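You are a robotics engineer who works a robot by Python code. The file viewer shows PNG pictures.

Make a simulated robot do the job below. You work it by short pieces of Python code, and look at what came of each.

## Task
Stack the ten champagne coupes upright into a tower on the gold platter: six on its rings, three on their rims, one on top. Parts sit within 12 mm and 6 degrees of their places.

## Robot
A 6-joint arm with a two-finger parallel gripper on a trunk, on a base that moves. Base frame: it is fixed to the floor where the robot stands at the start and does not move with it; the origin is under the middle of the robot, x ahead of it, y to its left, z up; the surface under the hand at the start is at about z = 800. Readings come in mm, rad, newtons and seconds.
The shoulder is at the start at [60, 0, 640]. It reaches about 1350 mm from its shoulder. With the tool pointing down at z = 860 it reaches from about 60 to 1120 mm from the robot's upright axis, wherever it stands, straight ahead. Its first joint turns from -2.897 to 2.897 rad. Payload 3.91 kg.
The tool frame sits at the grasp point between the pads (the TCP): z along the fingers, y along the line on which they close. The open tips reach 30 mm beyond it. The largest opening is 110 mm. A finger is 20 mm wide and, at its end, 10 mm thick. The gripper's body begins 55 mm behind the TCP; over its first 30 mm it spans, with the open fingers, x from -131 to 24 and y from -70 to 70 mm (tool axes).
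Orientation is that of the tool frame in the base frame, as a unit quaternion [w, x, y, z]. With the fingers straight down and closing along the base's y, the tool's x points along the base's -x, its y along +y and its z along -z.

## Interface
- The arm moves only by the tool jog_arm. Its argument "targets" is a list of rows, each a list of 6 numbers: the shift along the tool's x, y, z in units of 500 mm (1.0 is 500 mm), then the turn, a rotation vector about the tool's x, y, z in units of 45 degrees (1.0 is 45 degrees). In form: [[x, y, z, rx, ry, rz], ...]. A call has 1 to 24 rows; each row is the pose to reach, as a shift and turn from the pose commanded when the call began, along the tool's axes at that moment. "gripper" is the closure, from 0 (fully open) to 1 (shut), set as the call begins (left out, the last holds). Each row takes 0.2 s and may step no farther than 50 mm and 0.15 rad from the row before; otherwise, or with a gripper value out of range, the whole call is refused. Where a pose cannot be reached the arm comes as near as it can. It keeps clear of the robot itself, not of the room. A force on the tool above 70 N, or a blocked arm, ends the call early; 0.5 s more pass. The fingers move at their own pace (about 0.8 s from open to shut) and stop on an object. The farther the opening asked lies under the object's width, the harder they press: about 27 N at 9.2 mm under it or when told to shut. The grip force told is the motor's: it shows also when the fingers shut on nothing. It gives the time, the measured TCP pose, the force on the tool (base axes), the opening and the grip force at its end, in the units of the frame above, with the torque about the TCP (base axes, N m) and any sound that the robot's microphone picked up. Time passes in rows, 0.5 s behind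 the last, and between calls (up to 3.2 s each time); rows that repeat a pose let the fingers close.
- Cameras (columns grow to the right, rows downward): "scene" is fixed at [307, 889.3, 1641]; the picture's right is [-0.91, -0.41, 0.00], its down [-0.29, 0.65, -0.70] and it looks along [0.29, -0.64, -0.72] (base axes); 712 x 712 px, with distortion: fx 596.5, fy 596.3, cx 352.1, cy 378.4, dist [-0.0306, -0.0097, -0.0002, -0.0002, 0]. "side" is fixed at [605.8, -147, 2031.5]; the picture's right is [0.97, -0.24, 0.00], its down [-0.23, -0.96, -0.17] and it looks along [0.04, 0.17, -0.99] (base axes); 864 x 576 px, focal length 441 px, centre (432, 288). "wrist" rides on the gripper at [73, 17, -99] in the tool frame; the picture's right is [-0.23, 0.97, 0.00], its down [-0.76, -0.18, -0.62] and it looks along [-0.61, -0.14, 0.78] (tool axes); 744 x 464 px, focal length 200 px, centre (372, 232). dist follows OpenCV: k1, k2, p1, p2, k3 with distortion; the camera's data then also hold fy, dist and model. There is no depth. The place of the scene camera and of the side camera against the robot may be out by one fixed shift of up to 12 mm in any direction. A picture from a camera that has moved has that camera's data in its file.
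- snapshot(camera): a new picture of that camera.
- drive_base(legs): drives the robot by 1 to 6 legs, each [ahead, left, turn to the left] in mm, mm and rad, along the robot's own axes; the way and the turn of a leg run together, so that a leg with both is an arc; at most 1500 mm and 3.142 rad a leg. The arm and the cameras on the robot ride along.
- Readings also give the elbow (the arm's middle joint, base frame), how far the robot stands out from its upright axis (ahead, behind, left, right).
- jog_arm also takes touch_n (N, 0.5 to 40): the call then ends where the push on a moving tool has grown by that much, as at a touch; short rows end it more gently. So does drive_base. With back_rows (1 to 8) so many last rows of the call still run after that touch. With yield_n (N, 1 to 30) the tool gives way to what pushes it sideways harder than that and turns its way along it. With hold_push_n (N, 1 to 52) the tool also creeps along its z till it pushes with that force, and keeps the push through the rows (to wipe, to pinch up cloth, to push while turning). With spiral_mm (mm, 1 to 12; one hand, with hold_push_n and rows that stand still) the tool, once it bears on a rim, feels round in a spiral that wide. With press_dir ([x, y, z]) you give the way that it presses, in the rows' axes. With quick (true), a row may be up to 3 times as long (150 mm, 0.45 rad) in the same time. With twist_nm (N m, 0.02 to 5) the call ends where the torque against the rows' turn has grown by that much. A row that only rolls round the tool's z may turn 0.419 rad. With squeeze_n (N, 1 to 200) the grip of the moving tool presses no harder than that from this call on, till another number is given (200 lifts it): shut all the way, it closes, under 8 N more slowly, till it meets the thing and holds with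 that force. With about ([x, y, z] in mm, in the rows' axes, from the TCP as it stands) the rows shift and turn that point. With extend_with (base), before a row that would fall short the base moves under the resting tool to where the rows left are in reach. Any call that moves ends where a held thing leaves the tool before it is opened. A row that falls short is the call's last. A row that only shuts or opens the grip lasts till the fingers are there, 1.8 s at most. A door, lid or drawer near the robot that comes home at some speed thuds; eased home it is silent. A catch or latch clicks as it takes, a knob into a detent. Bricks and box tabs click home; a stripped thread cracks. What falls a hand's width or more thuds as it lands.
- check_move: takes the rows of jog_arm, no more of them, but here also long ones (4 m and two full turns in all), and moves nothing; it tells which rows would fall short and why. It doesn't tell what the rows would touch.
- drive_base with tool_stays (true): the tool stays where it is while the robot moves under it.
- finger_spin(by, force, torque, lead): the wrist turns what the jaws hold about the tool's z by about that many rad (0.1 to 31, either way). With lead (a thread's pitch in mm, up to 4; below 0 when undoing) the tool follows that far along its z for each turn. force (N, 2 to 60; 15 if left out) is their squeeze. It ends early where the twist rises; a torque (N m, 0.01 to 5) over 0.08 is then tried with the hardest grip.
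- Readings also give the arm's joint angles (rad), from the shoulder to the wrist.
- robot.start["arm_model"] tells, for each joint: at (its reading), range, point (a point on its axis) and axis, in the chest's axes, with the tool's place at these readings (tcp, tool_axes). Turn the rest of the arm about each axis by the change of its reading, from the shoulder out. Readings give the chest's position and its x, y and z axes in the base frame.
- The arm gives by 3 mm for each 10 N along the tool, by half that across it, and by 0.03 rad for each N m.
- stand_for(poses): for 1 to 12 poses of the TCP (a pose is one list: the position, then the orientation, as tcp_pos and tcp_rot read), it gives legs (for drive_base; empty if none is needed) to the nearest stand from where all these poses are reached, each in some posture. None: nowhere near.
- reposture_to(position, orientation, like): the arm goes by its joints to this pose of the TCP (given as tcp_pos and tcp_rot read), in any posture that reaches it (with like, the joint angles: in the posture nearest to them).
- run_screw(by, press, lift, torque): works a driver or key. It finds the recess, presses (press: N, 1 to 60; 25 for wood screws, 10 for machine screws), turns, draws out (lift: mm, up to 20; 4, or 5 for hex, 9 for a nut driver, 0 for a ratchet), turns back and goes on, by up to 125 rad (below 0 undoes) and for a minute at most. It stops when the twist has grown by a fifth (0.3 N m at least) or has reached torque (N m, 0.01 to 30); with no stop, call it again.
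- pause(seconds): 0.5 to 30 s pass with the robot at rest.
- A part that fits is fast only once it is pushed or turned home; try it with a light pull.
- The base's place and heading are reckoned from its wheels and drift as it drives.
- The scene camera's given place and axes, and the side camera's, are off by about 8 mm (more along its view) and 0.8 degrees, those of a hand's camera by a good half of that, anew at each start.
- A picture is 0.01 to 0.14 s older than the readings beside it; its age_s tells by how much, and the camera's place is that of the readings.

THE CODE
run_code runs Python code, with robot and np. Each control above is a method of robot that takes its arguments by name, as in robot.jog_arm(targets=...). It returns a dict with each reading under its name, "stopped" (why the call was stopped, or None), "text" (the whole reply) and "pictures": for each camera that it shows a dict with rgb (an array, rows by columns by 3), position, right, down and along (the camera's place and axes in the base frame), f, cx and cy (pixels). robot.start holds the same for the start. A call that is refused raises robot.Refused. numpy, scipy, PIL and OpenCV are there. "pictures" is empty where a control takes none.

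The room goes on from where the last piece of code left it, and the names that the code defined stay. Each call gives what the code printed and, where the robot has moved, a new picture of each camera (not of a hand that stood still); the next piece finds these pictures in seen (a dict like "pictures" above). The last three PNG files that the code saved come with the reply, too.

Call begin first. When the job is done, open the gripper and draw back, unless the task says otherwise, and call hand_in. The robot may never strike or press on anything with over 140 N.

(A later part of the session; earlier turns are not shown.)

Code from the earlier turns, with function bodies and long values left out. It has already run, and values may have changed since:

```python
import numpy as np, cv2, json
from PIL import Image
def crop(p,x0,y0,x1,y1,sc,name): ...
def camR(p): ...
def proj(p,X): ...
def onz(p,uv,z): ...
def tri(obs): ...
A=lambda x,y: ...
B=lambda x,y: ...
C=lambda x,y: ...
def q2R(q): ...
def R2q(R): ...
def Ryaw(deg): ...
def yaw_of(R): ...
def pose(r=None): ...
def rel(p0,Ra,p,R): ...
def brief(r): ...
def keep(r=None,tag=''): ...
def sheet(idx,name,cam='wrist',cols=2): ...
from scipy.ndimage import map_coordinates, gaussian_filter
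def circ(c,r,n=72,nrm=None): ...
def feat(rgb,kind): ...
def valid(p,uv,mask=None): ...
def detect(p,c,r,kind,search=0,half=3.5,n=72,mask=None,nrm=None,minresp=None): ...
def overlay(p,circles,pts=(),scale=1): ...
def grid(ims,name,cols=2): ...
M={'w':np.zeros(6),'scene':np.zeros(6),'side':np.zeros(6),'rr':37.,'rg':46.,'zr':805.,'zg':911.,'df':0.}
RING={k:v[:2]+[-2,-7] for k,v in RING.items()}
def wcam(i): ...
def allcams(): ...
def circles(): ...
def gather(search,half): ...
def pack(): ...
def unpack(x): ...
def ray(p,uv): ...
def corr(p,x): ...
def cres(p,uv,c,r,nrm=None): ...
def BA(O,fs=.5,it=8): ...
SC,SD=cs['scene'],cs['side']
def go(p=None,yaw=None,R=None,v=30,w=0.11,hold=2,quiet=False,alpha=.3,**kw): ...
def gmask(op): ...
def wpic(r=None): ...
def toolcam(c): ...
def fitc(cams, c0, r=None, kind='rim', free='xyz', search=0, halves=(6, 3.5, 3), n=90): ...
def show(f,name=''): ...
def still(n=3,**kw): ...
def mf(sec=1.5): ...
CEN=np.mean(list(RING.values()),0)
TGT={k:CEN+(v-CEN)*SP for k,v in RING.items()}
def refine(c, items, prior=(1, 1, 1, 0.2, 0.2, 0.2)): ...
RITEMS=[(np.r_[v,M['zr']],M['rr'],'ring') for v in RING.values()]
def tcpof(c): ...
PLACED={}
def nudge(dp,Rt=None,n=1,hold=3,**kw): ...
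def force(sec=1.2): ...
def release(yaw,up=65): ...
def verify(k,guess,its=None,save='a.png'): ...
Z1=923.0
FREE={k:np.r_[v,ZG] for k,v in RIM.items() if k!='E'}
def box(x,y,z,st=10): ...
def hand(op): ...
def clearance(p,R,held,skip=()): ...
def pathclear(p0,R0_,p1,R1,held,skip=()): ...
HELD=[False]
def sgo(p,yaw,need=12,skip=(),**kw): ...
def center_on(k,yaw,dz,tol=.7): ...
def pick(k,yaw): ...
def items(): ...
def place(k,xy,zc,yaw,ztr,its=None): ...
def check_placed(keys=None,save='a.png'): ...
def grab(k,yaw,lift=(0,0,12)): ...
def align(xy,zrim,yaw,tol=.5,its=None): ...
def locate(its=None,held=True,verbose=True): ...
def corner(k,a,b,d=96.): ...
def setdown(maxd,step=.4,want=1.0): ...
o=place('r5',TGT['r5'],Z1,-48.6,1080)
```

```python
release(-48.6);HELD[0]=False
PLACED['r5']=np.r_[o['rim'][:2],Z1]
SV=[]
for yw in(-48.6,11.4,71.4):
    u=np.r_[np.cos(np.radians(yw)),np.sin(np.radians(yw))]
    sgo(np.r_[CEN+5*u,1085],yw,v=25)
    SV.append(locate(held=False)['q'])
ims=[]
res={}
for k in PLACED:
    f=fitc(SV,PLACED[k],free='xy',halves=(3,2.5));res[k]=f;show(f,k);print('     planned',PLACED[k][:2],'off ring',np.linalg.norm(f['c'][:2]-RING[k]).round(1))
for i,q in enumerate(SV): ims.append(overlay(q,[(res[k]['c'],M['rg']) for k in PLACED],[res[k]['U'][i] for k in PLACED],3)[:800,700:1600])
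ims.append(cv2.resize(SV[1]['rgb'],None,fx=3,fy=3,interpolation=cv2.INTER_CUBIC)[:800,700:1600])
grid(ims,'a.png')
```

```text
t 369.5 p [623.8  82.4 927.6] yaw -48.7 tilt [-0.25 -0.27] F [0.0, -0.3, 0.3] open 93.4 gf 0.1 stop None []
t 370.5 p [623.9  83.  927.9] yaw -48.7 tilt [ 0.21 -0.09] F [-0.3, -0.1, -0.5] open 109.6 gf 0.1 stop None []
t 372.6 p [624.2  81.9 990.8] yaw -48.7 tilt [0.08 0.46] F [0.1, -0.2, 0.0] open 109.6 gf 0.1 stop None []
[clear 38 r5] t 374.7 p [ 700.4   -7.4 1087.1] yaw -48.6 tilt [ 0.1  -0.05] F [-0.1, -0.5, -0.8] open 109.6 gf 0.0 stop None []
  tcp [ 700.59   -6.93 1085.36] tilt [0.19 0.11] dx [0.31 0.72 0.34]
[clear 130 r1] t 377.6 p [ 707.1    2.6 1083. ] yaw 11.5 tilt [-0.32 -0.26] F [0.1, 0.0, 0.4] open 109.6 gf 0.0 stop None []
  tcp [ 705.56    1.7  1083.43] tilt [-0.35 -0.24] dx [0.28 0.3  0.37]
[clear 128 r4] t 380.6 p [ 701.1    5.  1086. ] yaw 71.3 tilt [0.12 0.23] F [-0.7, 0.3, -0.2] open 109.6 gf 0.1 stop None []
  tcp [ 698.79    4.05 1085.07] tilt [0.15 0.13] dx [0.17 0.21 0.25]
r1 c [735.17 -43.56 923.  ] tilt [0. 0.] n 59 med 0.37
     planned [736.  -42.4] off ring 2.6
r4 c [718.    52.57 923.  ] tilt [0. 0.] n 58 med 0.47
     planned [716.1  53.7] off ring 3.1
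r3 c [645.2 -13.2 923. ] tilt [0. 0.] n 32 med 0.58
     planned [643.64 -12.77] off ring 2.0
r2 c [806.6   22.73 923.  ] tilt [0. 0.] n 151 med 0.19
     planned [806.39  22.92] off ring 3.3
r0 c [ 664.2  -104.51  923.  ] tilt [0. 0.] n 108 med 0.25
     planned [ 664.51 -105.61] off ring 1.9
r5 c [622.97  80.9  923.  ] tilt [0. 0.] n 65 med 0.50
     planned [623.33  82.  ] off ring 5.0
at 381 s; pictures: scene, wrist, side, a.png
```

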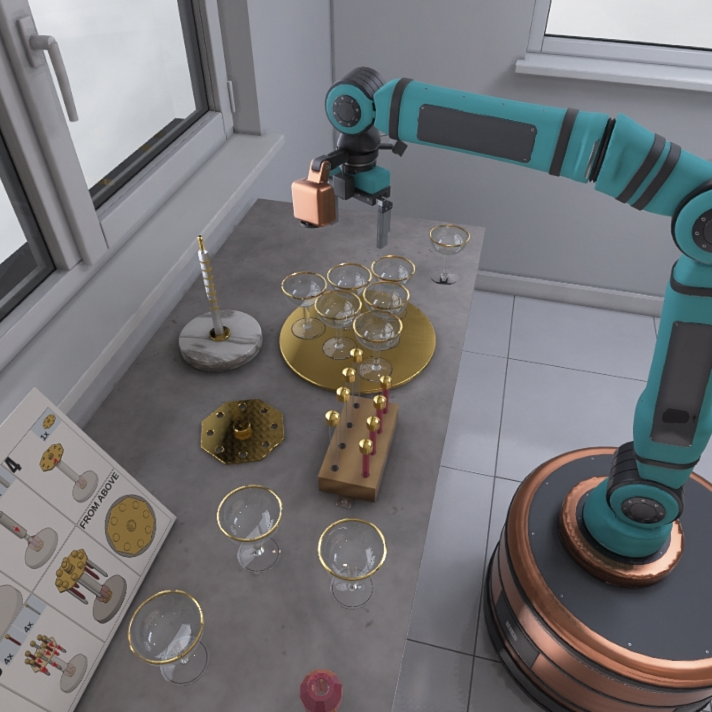

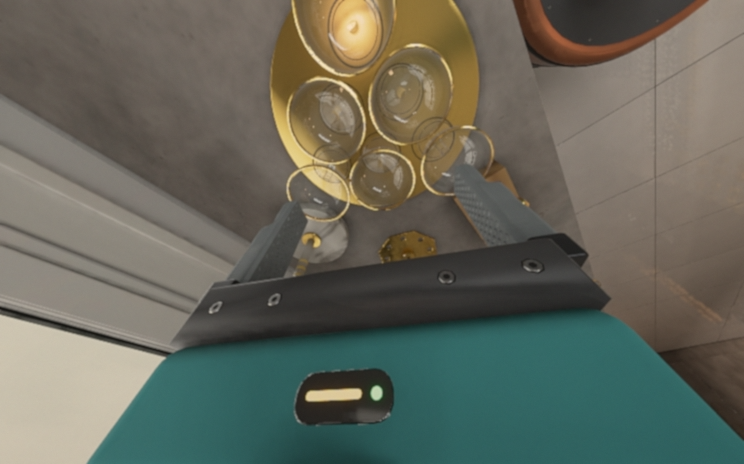

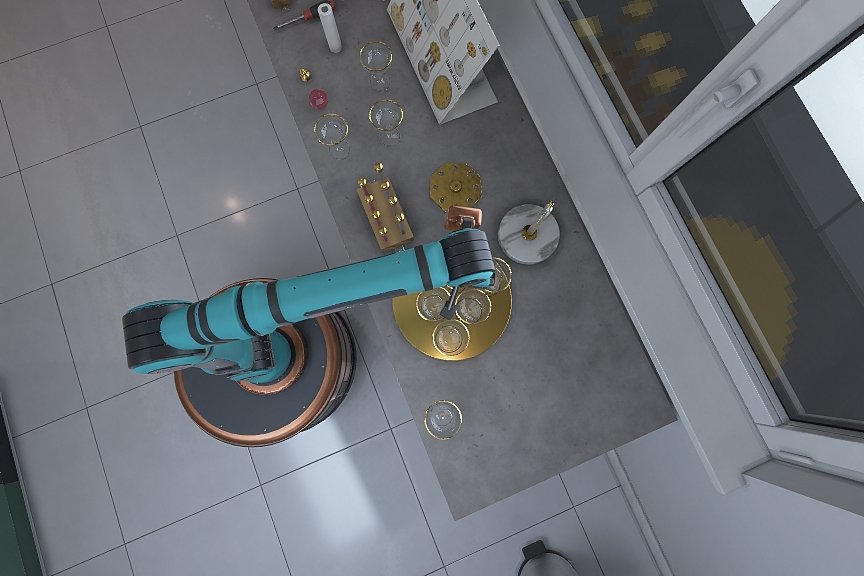

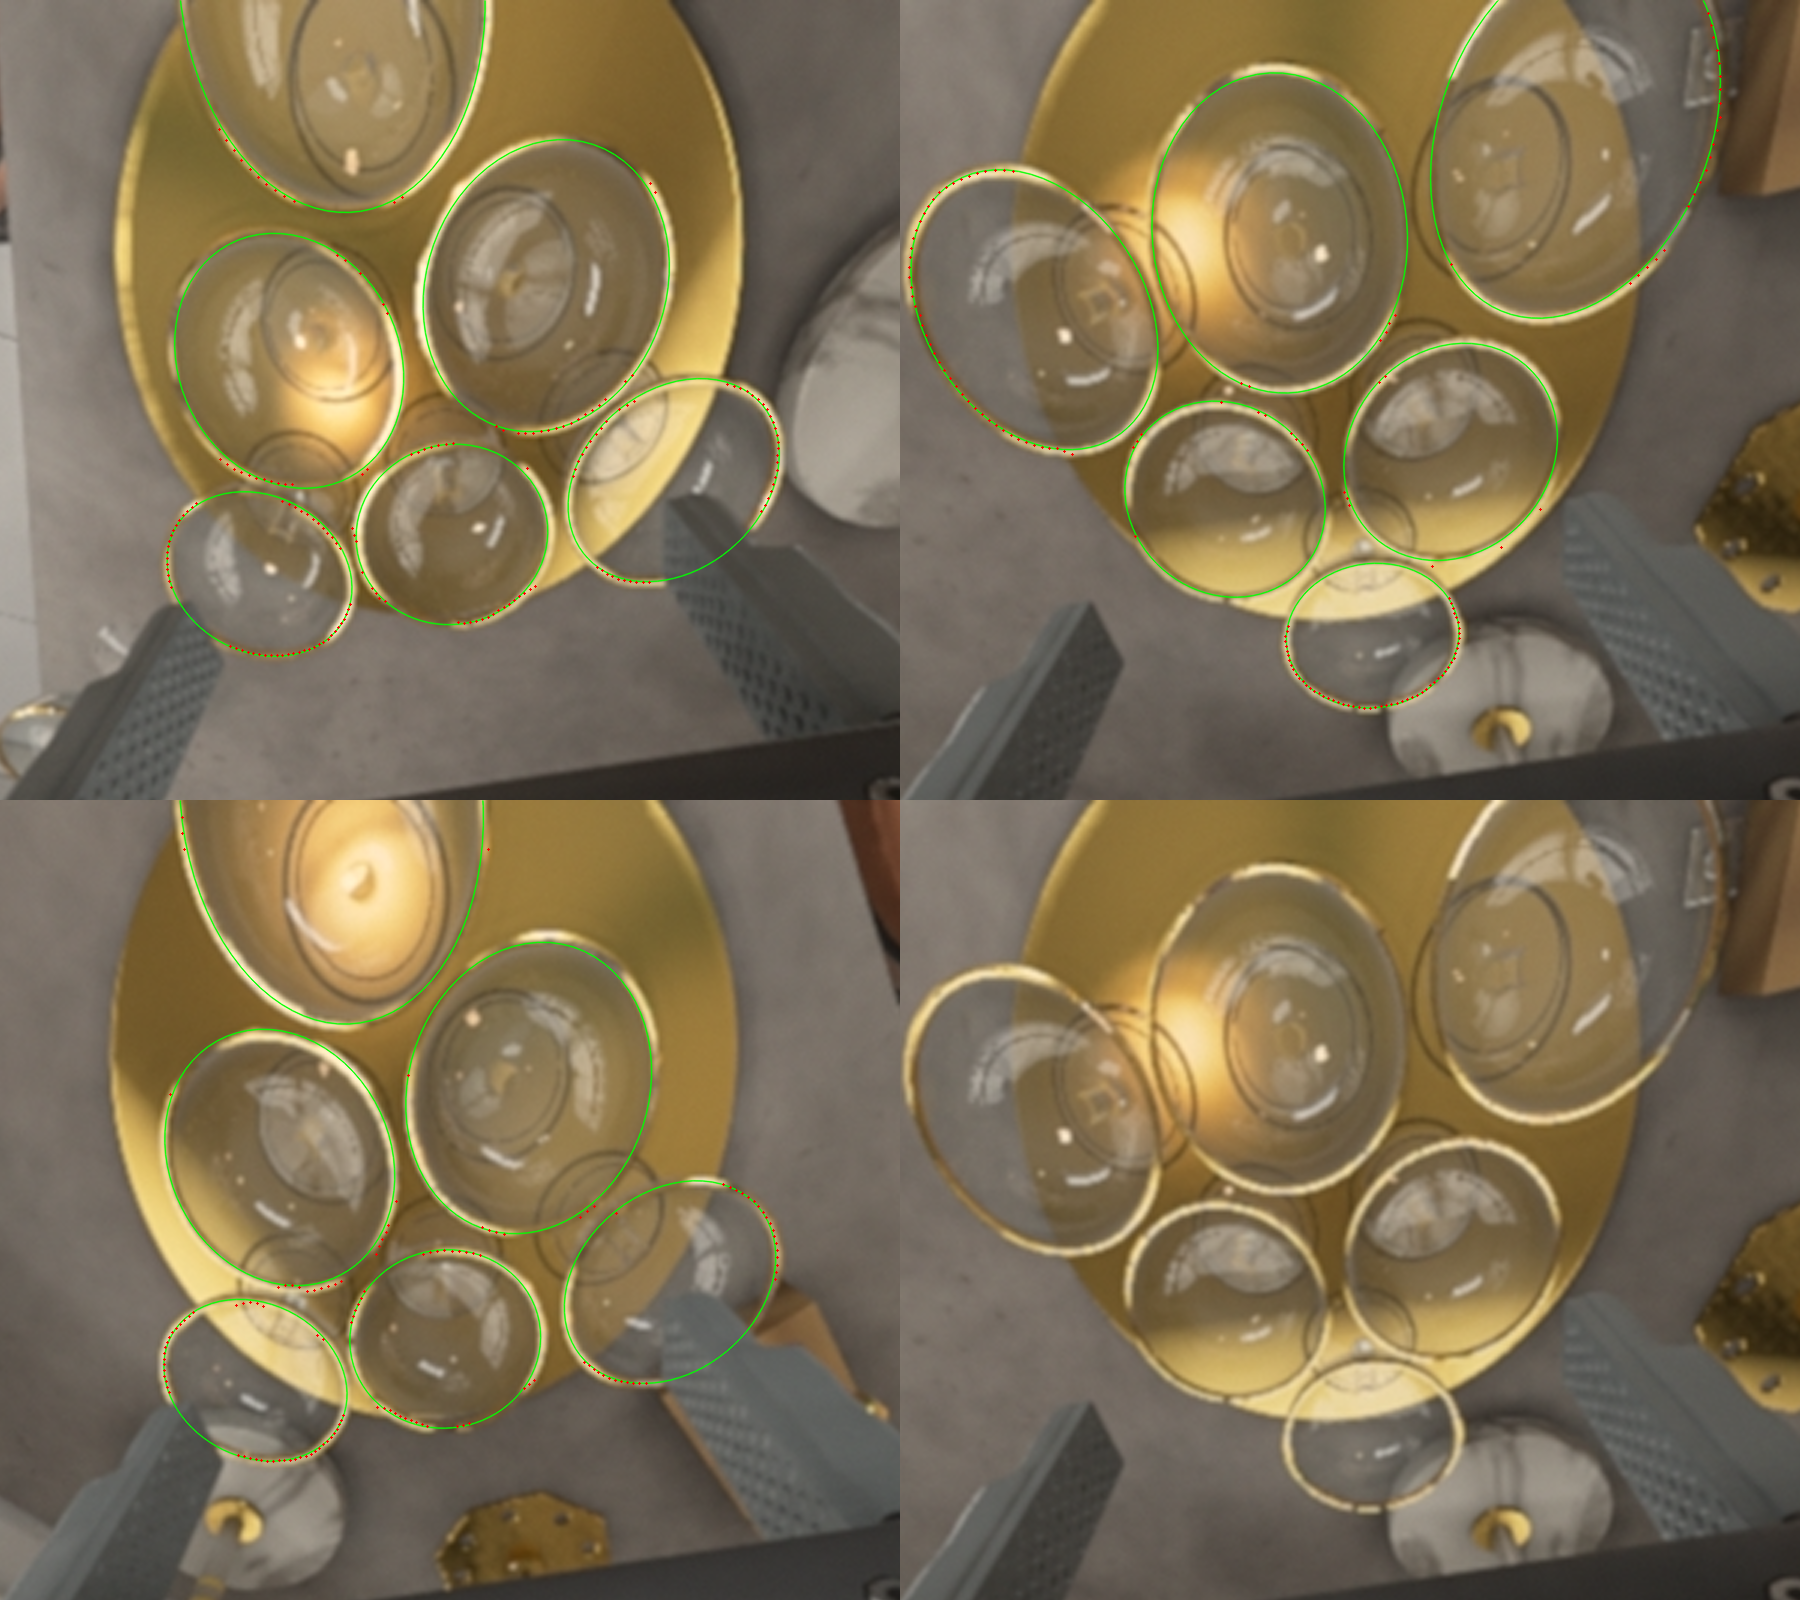

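```python
_feat=feat
def feat(rgb,kind):
    if kind=='bright': return gaussian_filter(rgb.astype(float).mean(2),.6)
    return _feat(rgb,kind)
for k in list(PLACED):
    f=fitc(SV,PLACED[k],r=M['rg']+.3,kind='bright',free='xy',halves=(3,2.5));show(f,k)
    print('    ',PLACED[k][:2],res[k]['c'][:2]);PLACED[k]=np.r_[f['c'][:2],Z1]
for k,tr in(('u2',('r2','r1','r4')),('u0',('r0','r1','r3')),('u5',('r5','r3','r4'))):
    TGT[k]=np.mean([PLACED[j][:2] for j in tr],0);print(k,TGT[k],'nominal',np.mean([RING[j] for j in tr],0))
print([np.linalg.norm(TGT[a]-TGT[b]) for a,b in(('u0','u2'),('u0','u5'),('u2','u5'))])
sgo(np.r_[FREE['A'][:2],1020],-25)
pick('A',-25)
```

```text
r1 c [736.99 -42.69 923.  ] tilt [0. 0.] n 217 med 0.33
     [736.  -42.4] [735.17 -43.56]
r4 c [718.07  53.17 923.  ] tilt [0. 0.] n 217 med 0.29
     [716.1  53.7] [718.    52.57]
r3 c [644.14 -14.04 923.  ] tilt [0. 0.] n 191 med 0.49
     [643.64 -12.77] [645.2 -13.2]
r2 c [807.51  22.63 923.  ] tilt [0. 0.] n 180 med 0.22
     [806.39  22.92] [806.6   22.73]
r0 c [ 664.44 -105.45  923.  ] tilt [0. 0.] n 144 med 0.39
     [ 664.51 -105.61] [ 664.2  -104.51]
r5 c [622.9   81.63 923.  ] tilt [0. 0.] n 133 med 0.31
     [623.33  82.  ] [622.97  80.9 ]
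u2 [754.19  11.04] nominal [751.56   9.84]
u0 [681.86 -54.06] nominal [681.81 -51.73]
u5 [661.7   40.26] nominal [663.35  39.45]
[np.float64(97.31391854006097), np.float64(96.44347160070886), np.float64(96.99084984847973)]
[clear 75 A] t 385.3 p [ 600.4 -290.2 1022.4] yaw -25.2 tilt [0.02 0.11] F [0.0, 0.3, -0.1] open 109.6 gf 0.1 stop None []
[clear 20 A] t 387.2 p [ 600.7 -290.6  963.5] yaw -25.0 tilt [ 0.11 -0.02] F [0.1, 0.2, 0.6] open 109.6 gf 0.0 stop None []
  in tool [ 0.81 -0.16 48.84] n 88 med 0.32
[clear 10 A] t 389.2 p [ 599.5 -291.6  918.7] yaw -25.0 tilt [ 0.11 -0.02] F [-0.7, -0.4, -0.4] open 109.6 gf 0.1 stop None []
  in tool [-0.48  0.38  5.42] n 65 med 0.39
t 390.4 p [ 599.3 -291.7  919.1] yaw -25.1 tilt [0.02 0.11] F [-0.4, 0.3, 0.2] open 97.5 gf 0.0 stop None []
t 392.8 p [ 599.1 -291.6  919. ] yaw -25.1 tilt [-0.09  0.14] F [0.6, 0.2, 0.9] open 89.0 gf 7.7 stop None []
t 393.7 p [ 599.  -291.8  919.2] yaw -25.2 tilt [-0.2   0.16] F [0.1, -0.9, -0.2] open 88.5 gf 10.7 stop None []
t 395.3 p [ 599.2 -291.4  930.7] yaw -25.2 tilt [-0.2   0.16] F [0.2, 0.4, -0.9] open 88.5 gf 10.1 stop None []
  force [-0.14 -0.2  -1.22]
  held c [-0.64  0.24  5.48] tilt [0. 0.] n 52 med 0.30
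  held c [ 0.03 -0.05  4.29] tilt [1.28 1.07] n 51 med 0.17
at 397 s; pictures: scene, wrist, side
```

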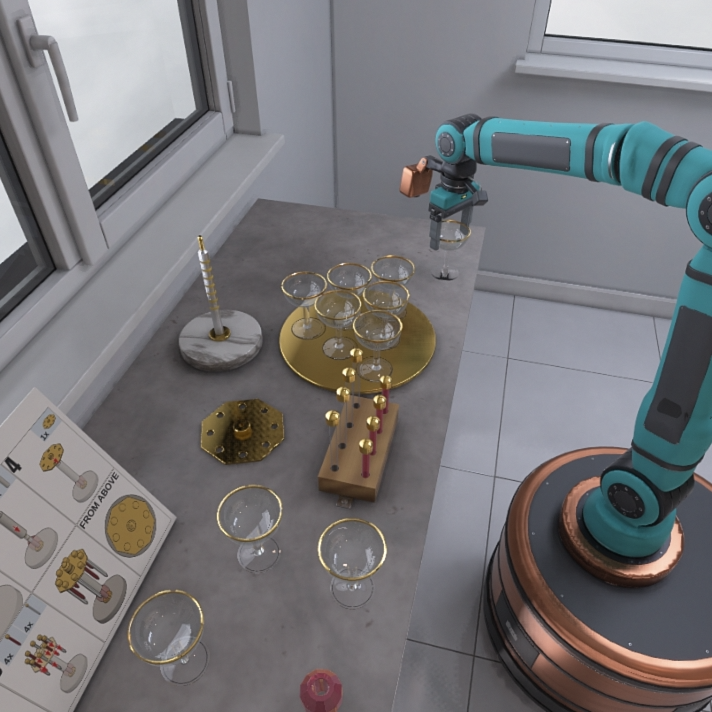

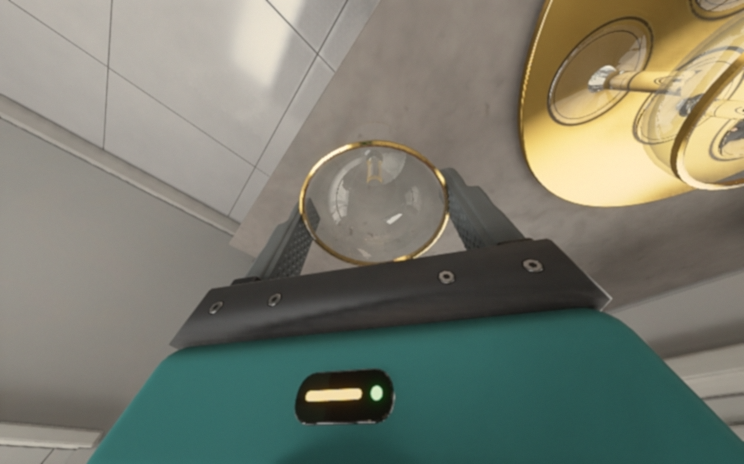

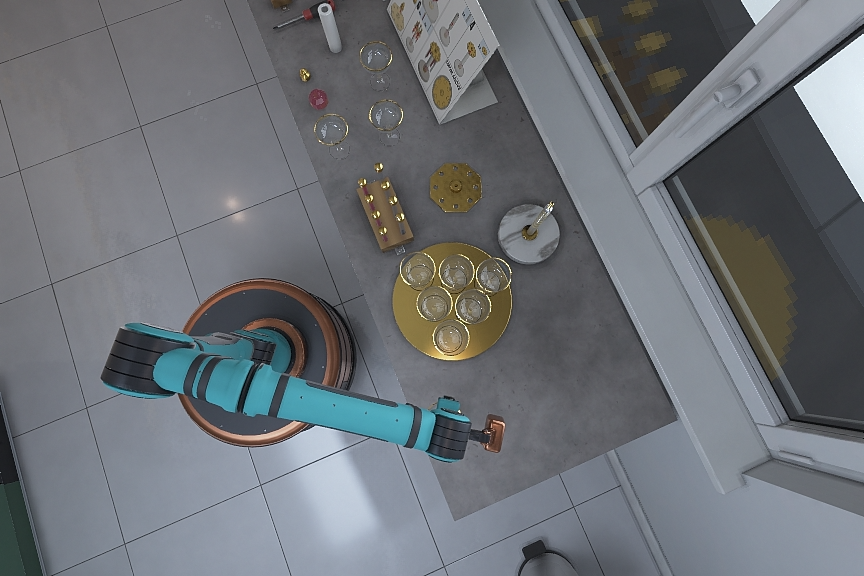

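```python
def items(): return RITEMS+[(v,M['rg']+.3,'bright') for v in PLACED.values()]
def scene_cam():
    return corr(robot.snapshot(camera='scene')['pictures']['scene'],M['scene'])
Z2=Z1+115
sgo([605,-285,1090],-25,v=16)
sgo(np.r_[TGT['u2'],1090],11.4,v=20)
o=locate()
sgo(np.r_[TGT['u2']-(o['rim']-o['pt'])[:2],Z2+5.5+12],11.4,v=8,need=8)
o=align(TGT['u2'],Z2+8,11.4)
crop(o['c'],260,60,500,280,5,'a.png')
crop(scene_cam(),260,170,440,400,5,'b.png')
```

```text
[clear 86 r0] t 399.4 p [ 606.  -283.4 1091. ] yaw -25.2 tilt [-0.2   0.16] F [-0.2, 0.2, -2.2] open 88.5 gf 10.4 stop None []
[clear 46 r1] t 404.6 p [ 754.8   11.  1089. ] yaw 11.3 tilt [ 0.25 -0.21] F [-0.9, 0.2, -1.8] open 88.5 gf 10.4 stop None []
  tcp [ 753.4    11.02 1088.67] tilt [ 0.05 -0.12] dx [0.3  0.39 0.96] held now [-0.91 -0.79  5.48] rim [ 753.99   11.37 1083.19]
[clear 12 r1] t 406.5 p [ 755.    11.9 1056.5] yaw 11.7 tilt [-0.09 -0.24] F [0.2, -0.6, -1.2] open 88.5 gf 10.5 stop None []
  tcp [ 754.13   10.59 1055.91] tilt [-0.05 -0.19] dx [ 0.26 -0.28  0.33] held now [-1.03 -0.56  5.48] rim [ 754.7    10.94 1050.43]
  tcp [ 754.25   10.44 1051.65] tilt [-0.09 -0.15] dx [ 1.17 -0.07  0.99] held now [-1.04 -0.57  5.48] rim [ 754.82   10.79 1046.17]
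  tcp [ 753.92   11.09 1050.88] tilt [-0.06 -0.18] dx [0.25 0.73 0.24] held now [-0.96 -0.28  5.48] rim [ 754.49   11.44 1045.41]
at 409 s; pictures: scene, wrist, side, a.png, b.png
```

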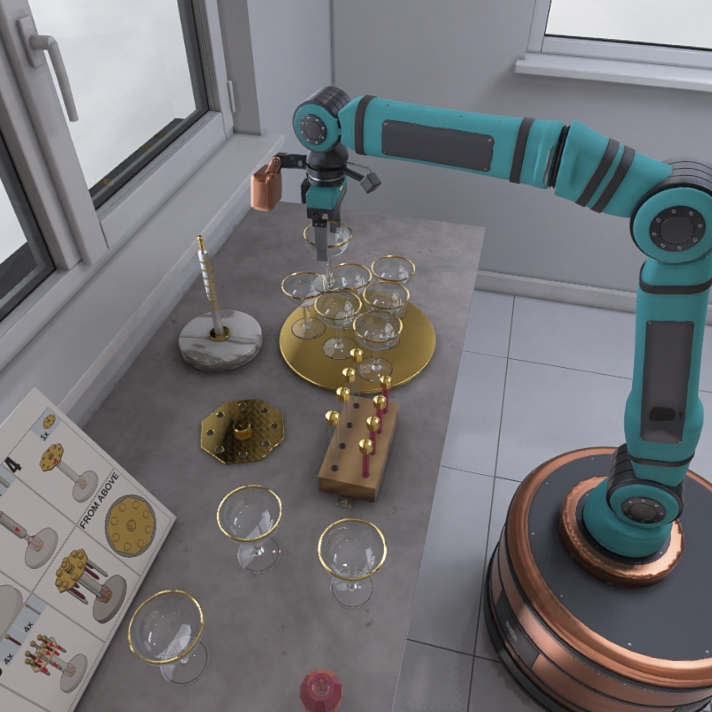

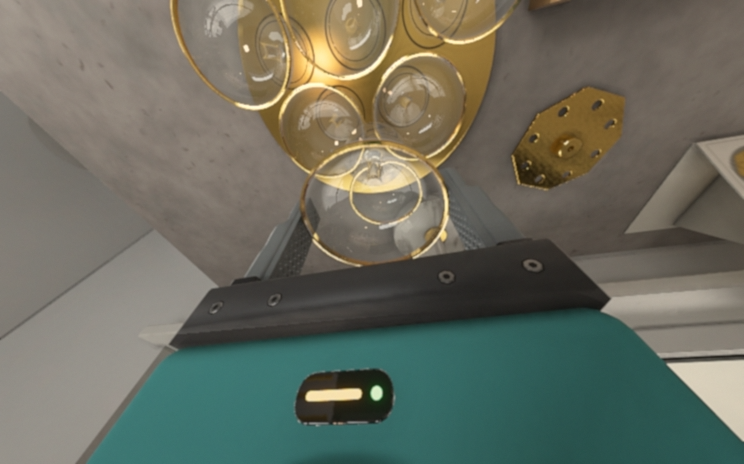

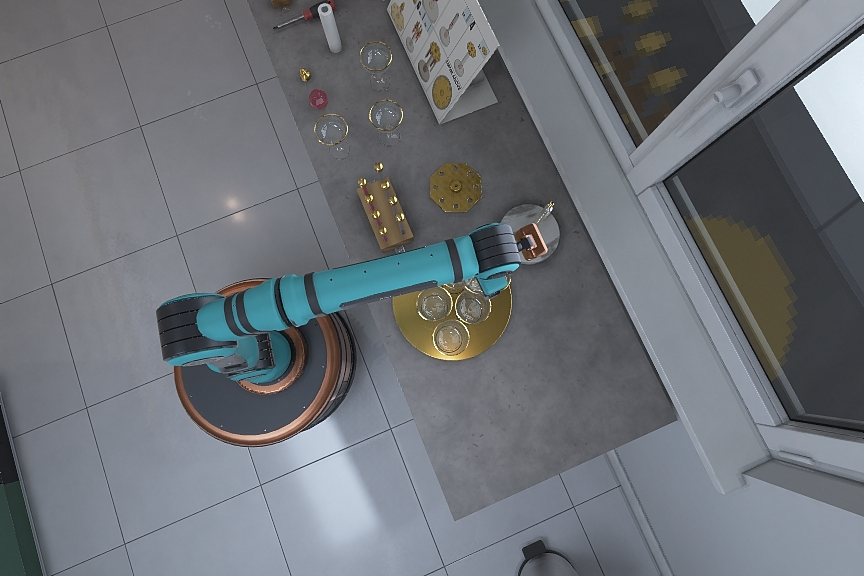

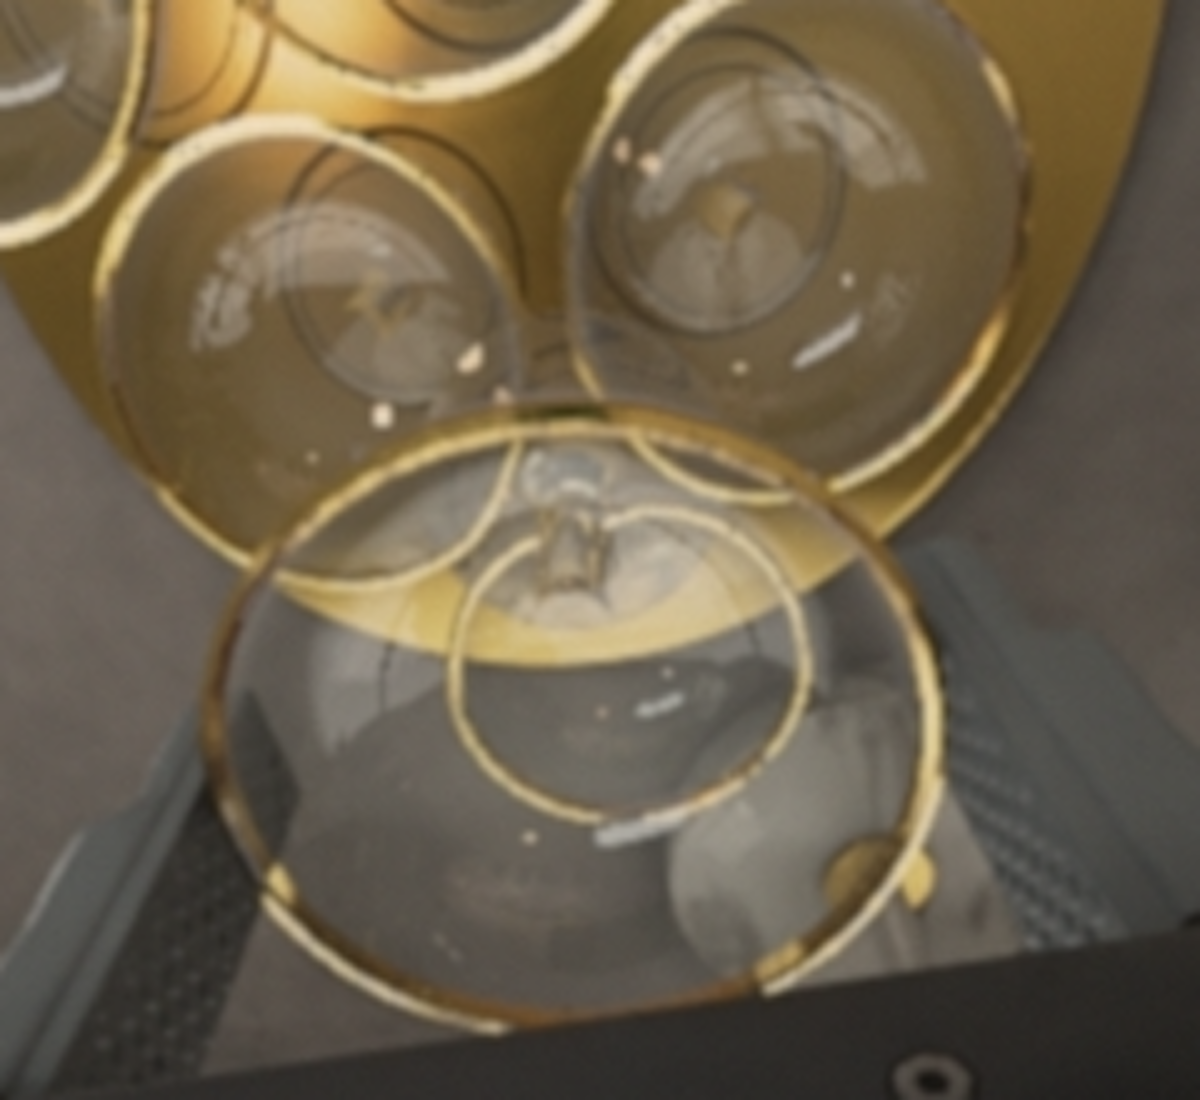

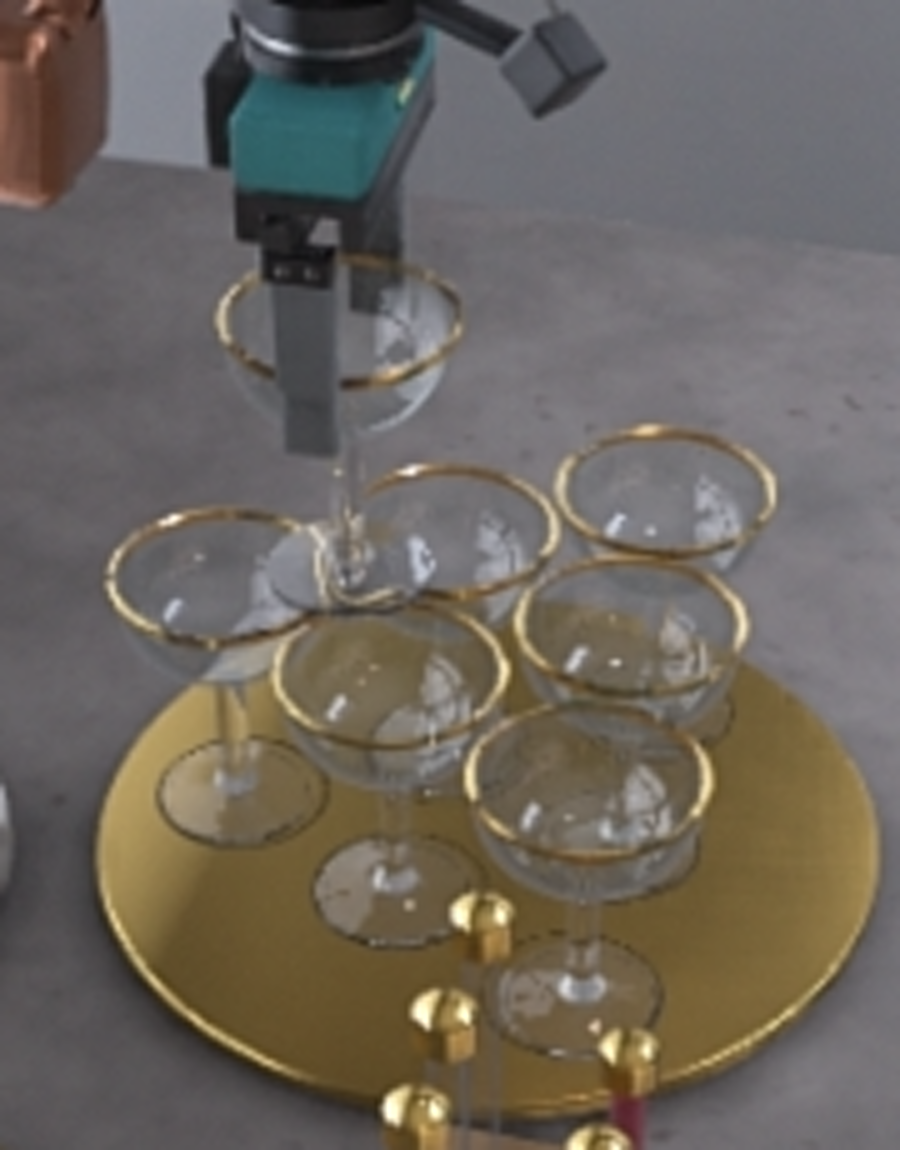

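```python
o=align(TGT['u2'],Z2+3.5,11.4)
print(setdown(7,step=.3,want=.9))
o=locate();print(force(2))
crop(scene_cam(),260,170,440,400,5,'b.png')
```

```text
tcp [ 753.92   11.08 1050.91] tilt [-0.06 -0.18] dx [0.23 0.75 0.22] held now [-0.96 -0.3   5.48] rim [ 754.49   11.43 1045.43]
  tcp [ 752.94   10.95 1046.75] tilt [-0.1  -0.18] dx [ 0.48 -0.46  0.27] held now [-0.92 -0.06  5.48] rim [ 753.51   11.3  1041.27]
  tcp [ 753.11   10.61 1047.07] tilt [-0.1  -0.18] dx [ 0.44 -0.41  0.29] held now [-0.97 -0.38  5.48] rim [ 753.68   10.96 1041.59]
  tcp [ 753.13   10.64 1047.12] tilt [-0.1  -0.18] dx [ 0.48 -0.35  0.27] held now [-0.96 -0.61  5.48] rim [ 753.7    10.99 1041.65]
  free force [-0.06 -0.19 -1.4 ]
  down 4.5 [0.31 0.02 1.54]
(4.499999999999999, array([0.31, 0.02, 1.54]))
  tcp [ 753.6    10.96 1043.97] tilt [-0.02 -0.16] dx [1.08 0.12 0.33] held now [-0.94 -0.59  5.48] rim [ 754.17   11.32 1038.49]
[ 0.1  -0.21  0.2 ]
at 441 s; pictures: scene, wrist, side, b.png
```

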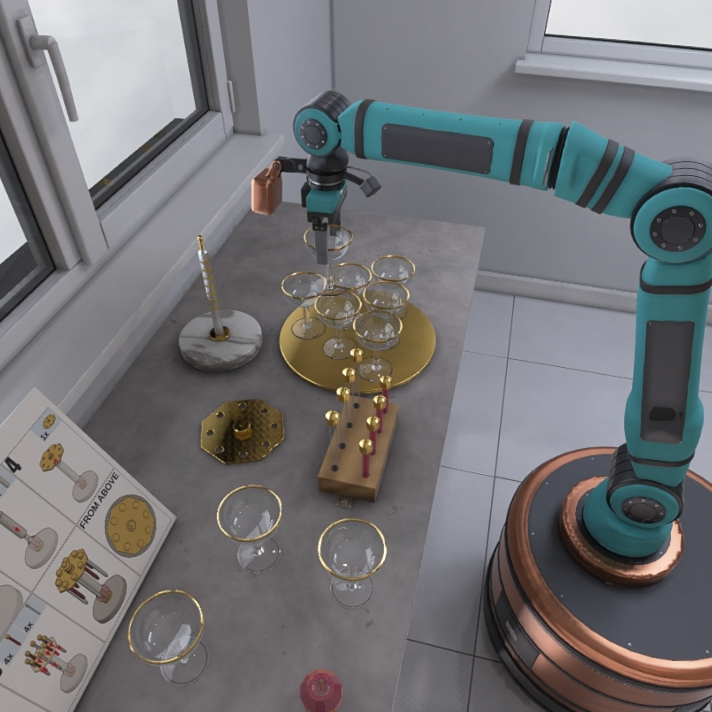

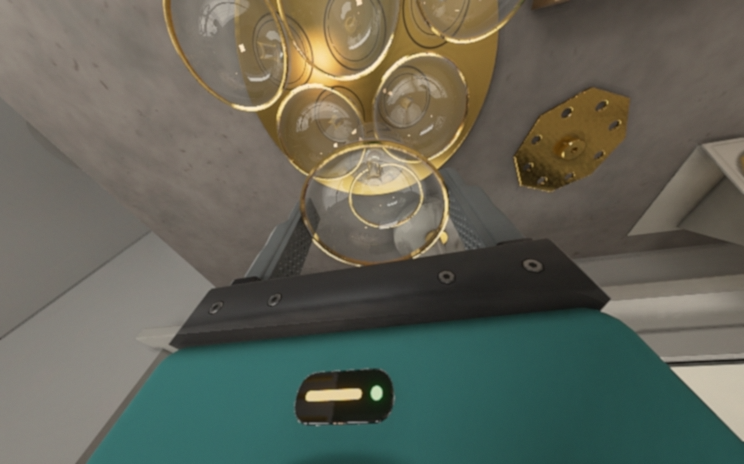

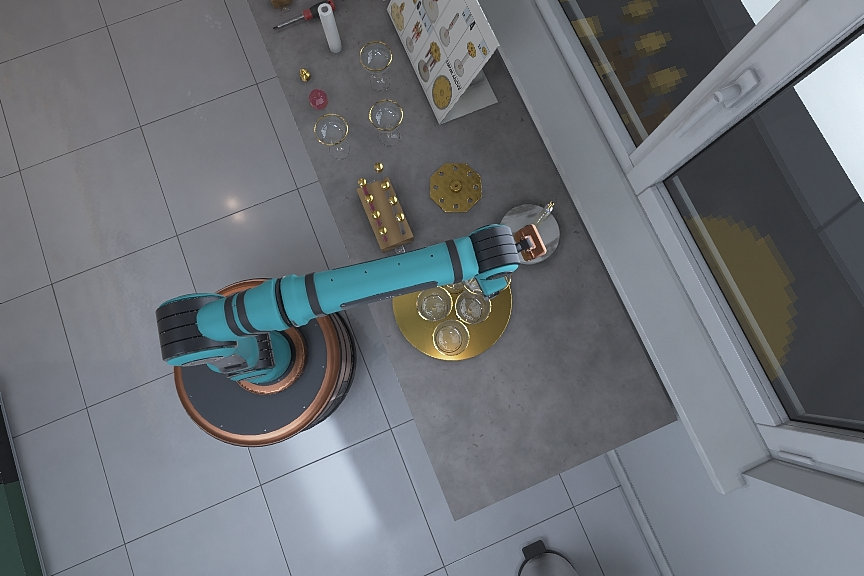

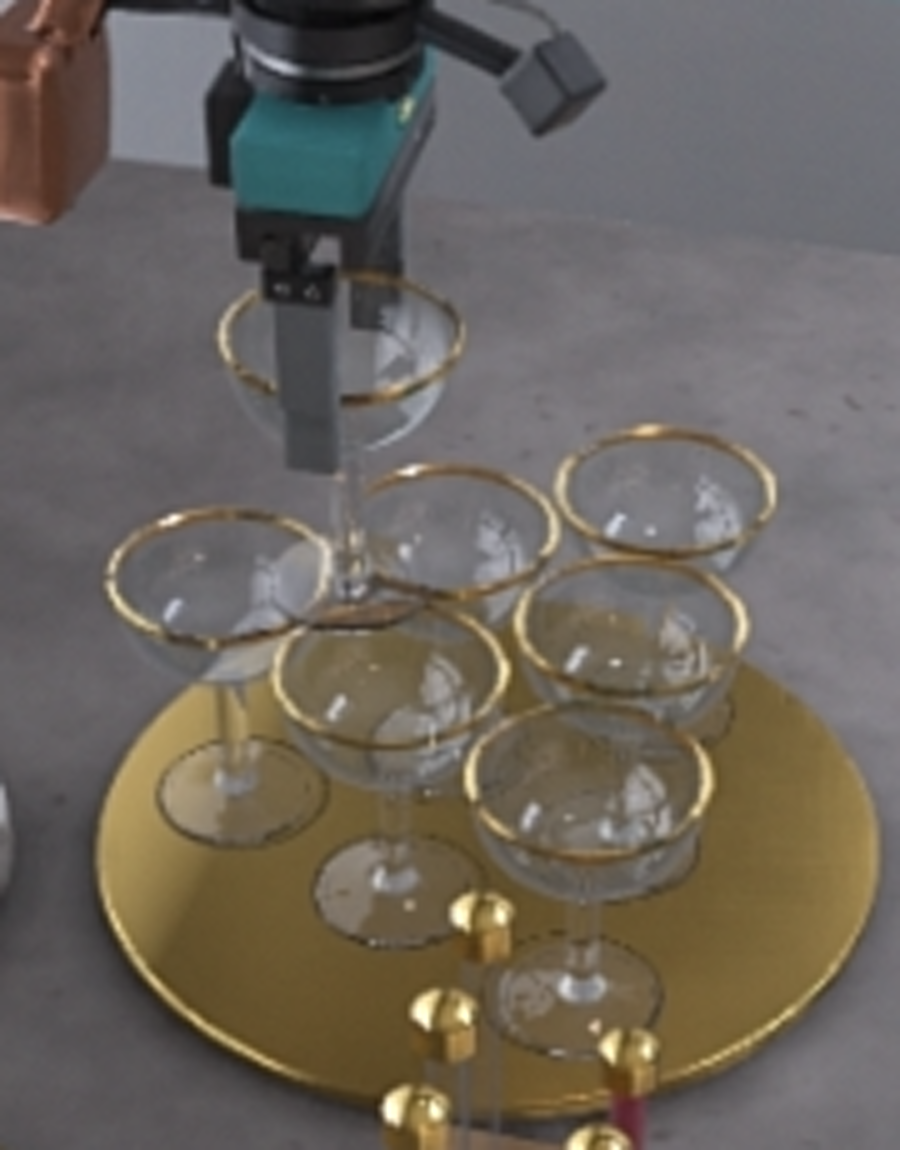

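```python
release(11.4);HELD[0]=False
PLACED['u2']=np.r_[o['rim'][:2],Z2]
def check_placed(save='a.png'):
    o=locate(held=False);q=o['q'];U=[]
    for k in PLACED:
        f=fitc(q,PLACED[k],r=M['rg']+.3,kind='bright',free='xy',halves=(3.5,3))
        if f and f['n']>20: print('  ',k,'off plan',f['c'][:2]-PLACED[k][:2],f['n'])
    Image.fromarray(overlay(q,[(v,M['rg']) for v in PLACED.values()],U,3)[:850,500:1700]).save(save)
check_placed()
sgo([720,60,1130],20,v=20)
sgo([580,520,1110],40,v=28)
c=wpic();VL=[c]
for k in 'HIJ': show(fitc(c,FREE[k],search=4),k);print(FREE[k])
```

```text
t 442.2 p [ 752.8    9.9 1044.1] yaw 11.7 tilt [-0.19 -0.37] F [0.6, 0.6, -0.7] open 94.0 gf 0.0 stop None []
t 443.2 p [ 754.5   10.4 1045.4] yaw 11.7 tilt [-0.19 -0.37] F [0.2, 0.1, 0.3] open 109.8 gf 0.0 stop None []
t 445.3 p [ 754.8   10.3 1107.4] yaw 11.3 tilt [-0.03  0.34] F [0.7, 0.4, -1.2] open 109.8 gf 0.1 stop None []
  tcp [ 754.33   11.53 1107.99] tilt [0.04 0.24] dx [-0.03  0.72  1.15]
   r1 off plan [-0.24 -0.19] 72
   r4 off plan [-0.11  0.28] 75
   r3 off plan [ 0.11 -0.92] 44
   r2 off plan [0.2  0.42] 83
   r0 off plan [-0.33 -0.04] 50
   r5 off plan [0.18 0.78] 23
   u2 off plan [ 2.35 -0.53] 83
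[clear 39 u2] t 447.1 p [ 718.4   58.9 1131.1] yaw 19.7 tilt [-0.13  0.09] F [-0.4, 0.3, -0.3] open 109.8 gf 0.0 stop None []
[clear 58 u2] t 451.6 p [ 582.8  519.  1111.2] yaw 39.8 tilt [-0.07 -0.15] F [0.4, 0.3, 0.6] open 109.8 gf 0.0 stop None []
H c [482.94 512.22 914.48] tilt [0. 0.] n 65 med 0.25
[482.61 512.91 913.21]
I c [637.01 519.53 912.82] tilt [0. 0.] n 82 med 0.13
[636.11 520.35 913.21]
J c [647.9  701.03 912.26] tilt [0. 0.] n 44 med 0.14
[646.54 701.24 913.21]
at 452 s; pictures: scene, wrist, side, a.png
```

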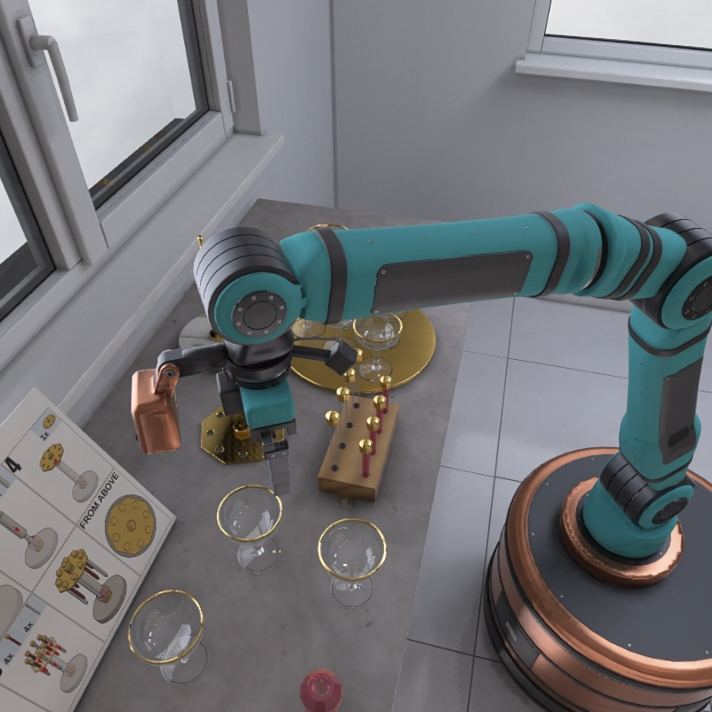

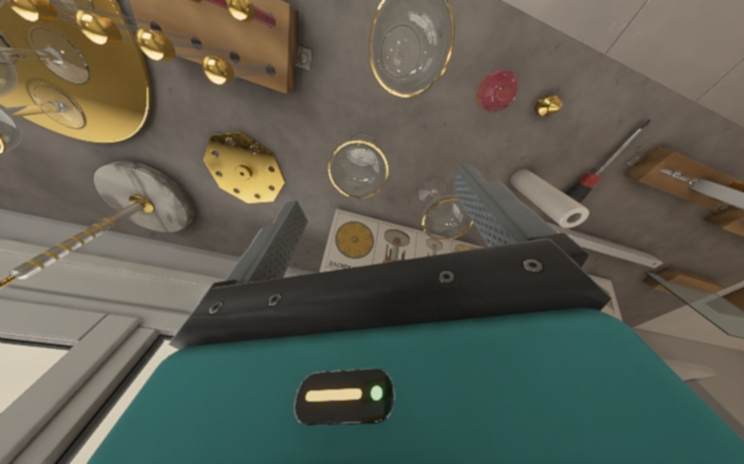

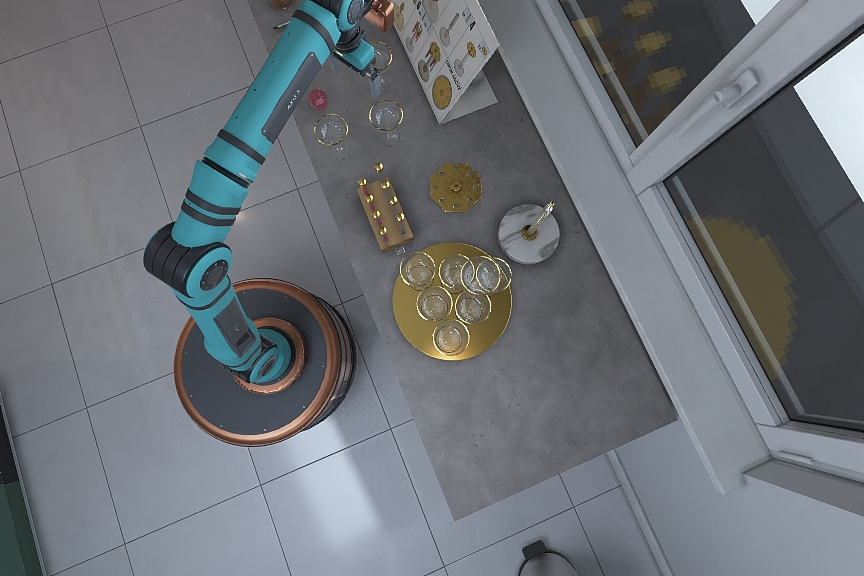

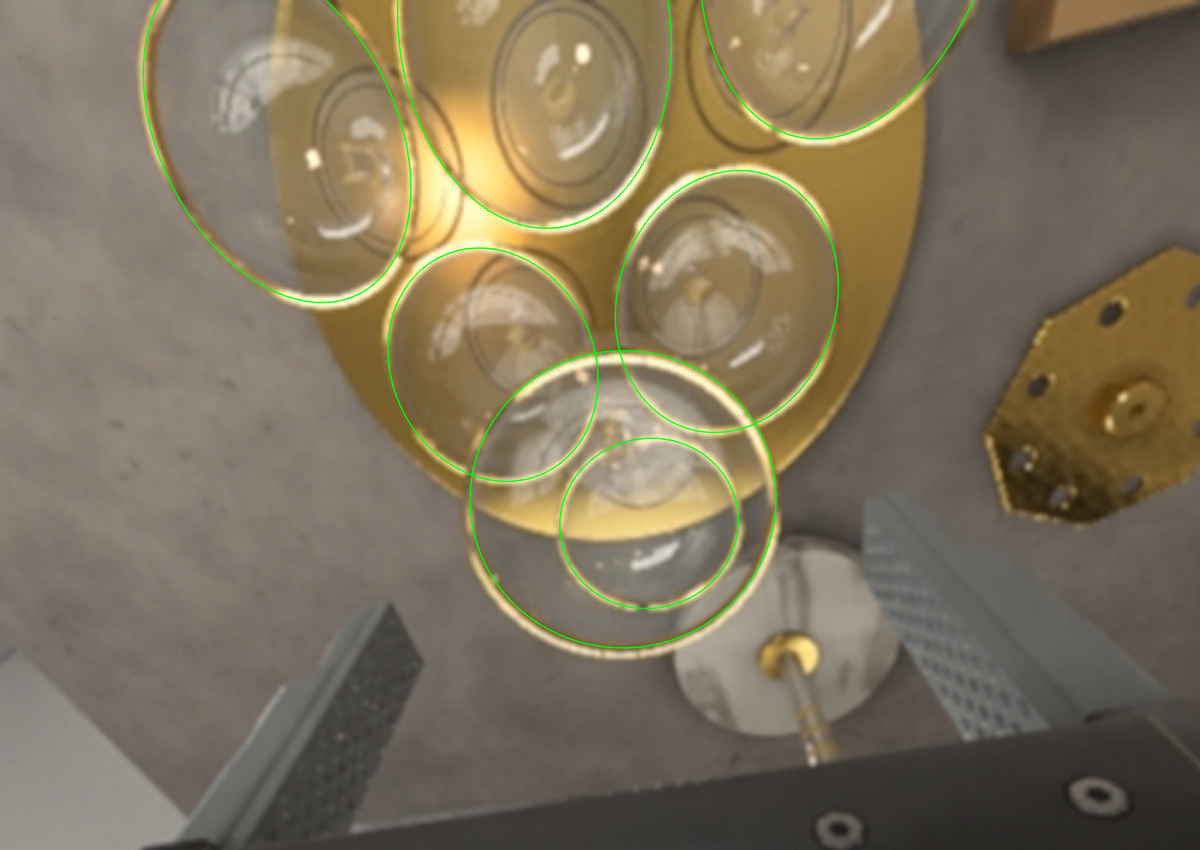

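```python
print('tube top',tri([(c,(573,216)),(SD,(240+338/4-.4,38/4-.4))]))
print('ball',tri([(c,(497,90)),(SD,(318,99)),(SC,(321,693))]))
for nm,uv in (('pin a',((217,69),(332,418))),): print(nm,tri([(c,uv[0]),(SC,uv[1])]))
def fixedcams():
    out=[]
    for n in('scene','side'):
        q=corr(robot.snapshot(camera=n)['pictures'][n],M[n]);out.append(q)
    return out
FC=fixedcams()
show(fitc(FC,PLACED['u2'],free='xyz',halves=(2.5,2)),'u2 fixed cams');print(PLACED['u2'])
for k in 'HIJ':
    print(k,[(y,)+(lambda t:(round(t[0]),t[1]))(clearance(FREE[k]+[0,0,4.5],Ryaw(y),False,skip=(k,))) for y in range(-20,121,20)])
```

```text
tube top (array([537.54, 852.75, 939.9 ]), [array([ 0.1, -0. ]), array([0., 0.])])
ball (array([455.2 , 669.24, 823.48]), [array([-0.2,  0.7]), array([-0.1,  0.1]), array([ 0.4, -0.1])])
pin a (array([587.69, 348.55, 955.7 ]), [array([0.2, 0.5]), array([ 0.3, -0. ])])
u2 fixed cams c [ 755.23   11.29 1039.83] tilt [0. 0.] n 68 med 0.29
[ 754.17   11.32 1038.  ]
H [(-20, 30, 'pins4'), (0, 58, 'I'), (20, 58, 'I'), (40, 58, 'I'), (60, 45, 'I'), (80, 33, 'I'), (100, 33, 'I'), (120, 40, 'I')]
I [(-20, 61, 'J'), (0, 61, 'J'), (20, 64, 'J'), (40, 59, 'J'), (60, 45, 'H'), (80, 33, 'H'), (100, 33, 'H'), (120, 40, 'H')]
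J [(-20, 43, 'card'), (0, 40, 'card'), (20, 41, 'card'), (40, 41, 'card'), (60, 54, 'card'), (80, 37, 'tube'), (100, 8, 'tube'), (120, 6, 'tube')]
at 452 s; pictures: none, as the robot has not moved
```

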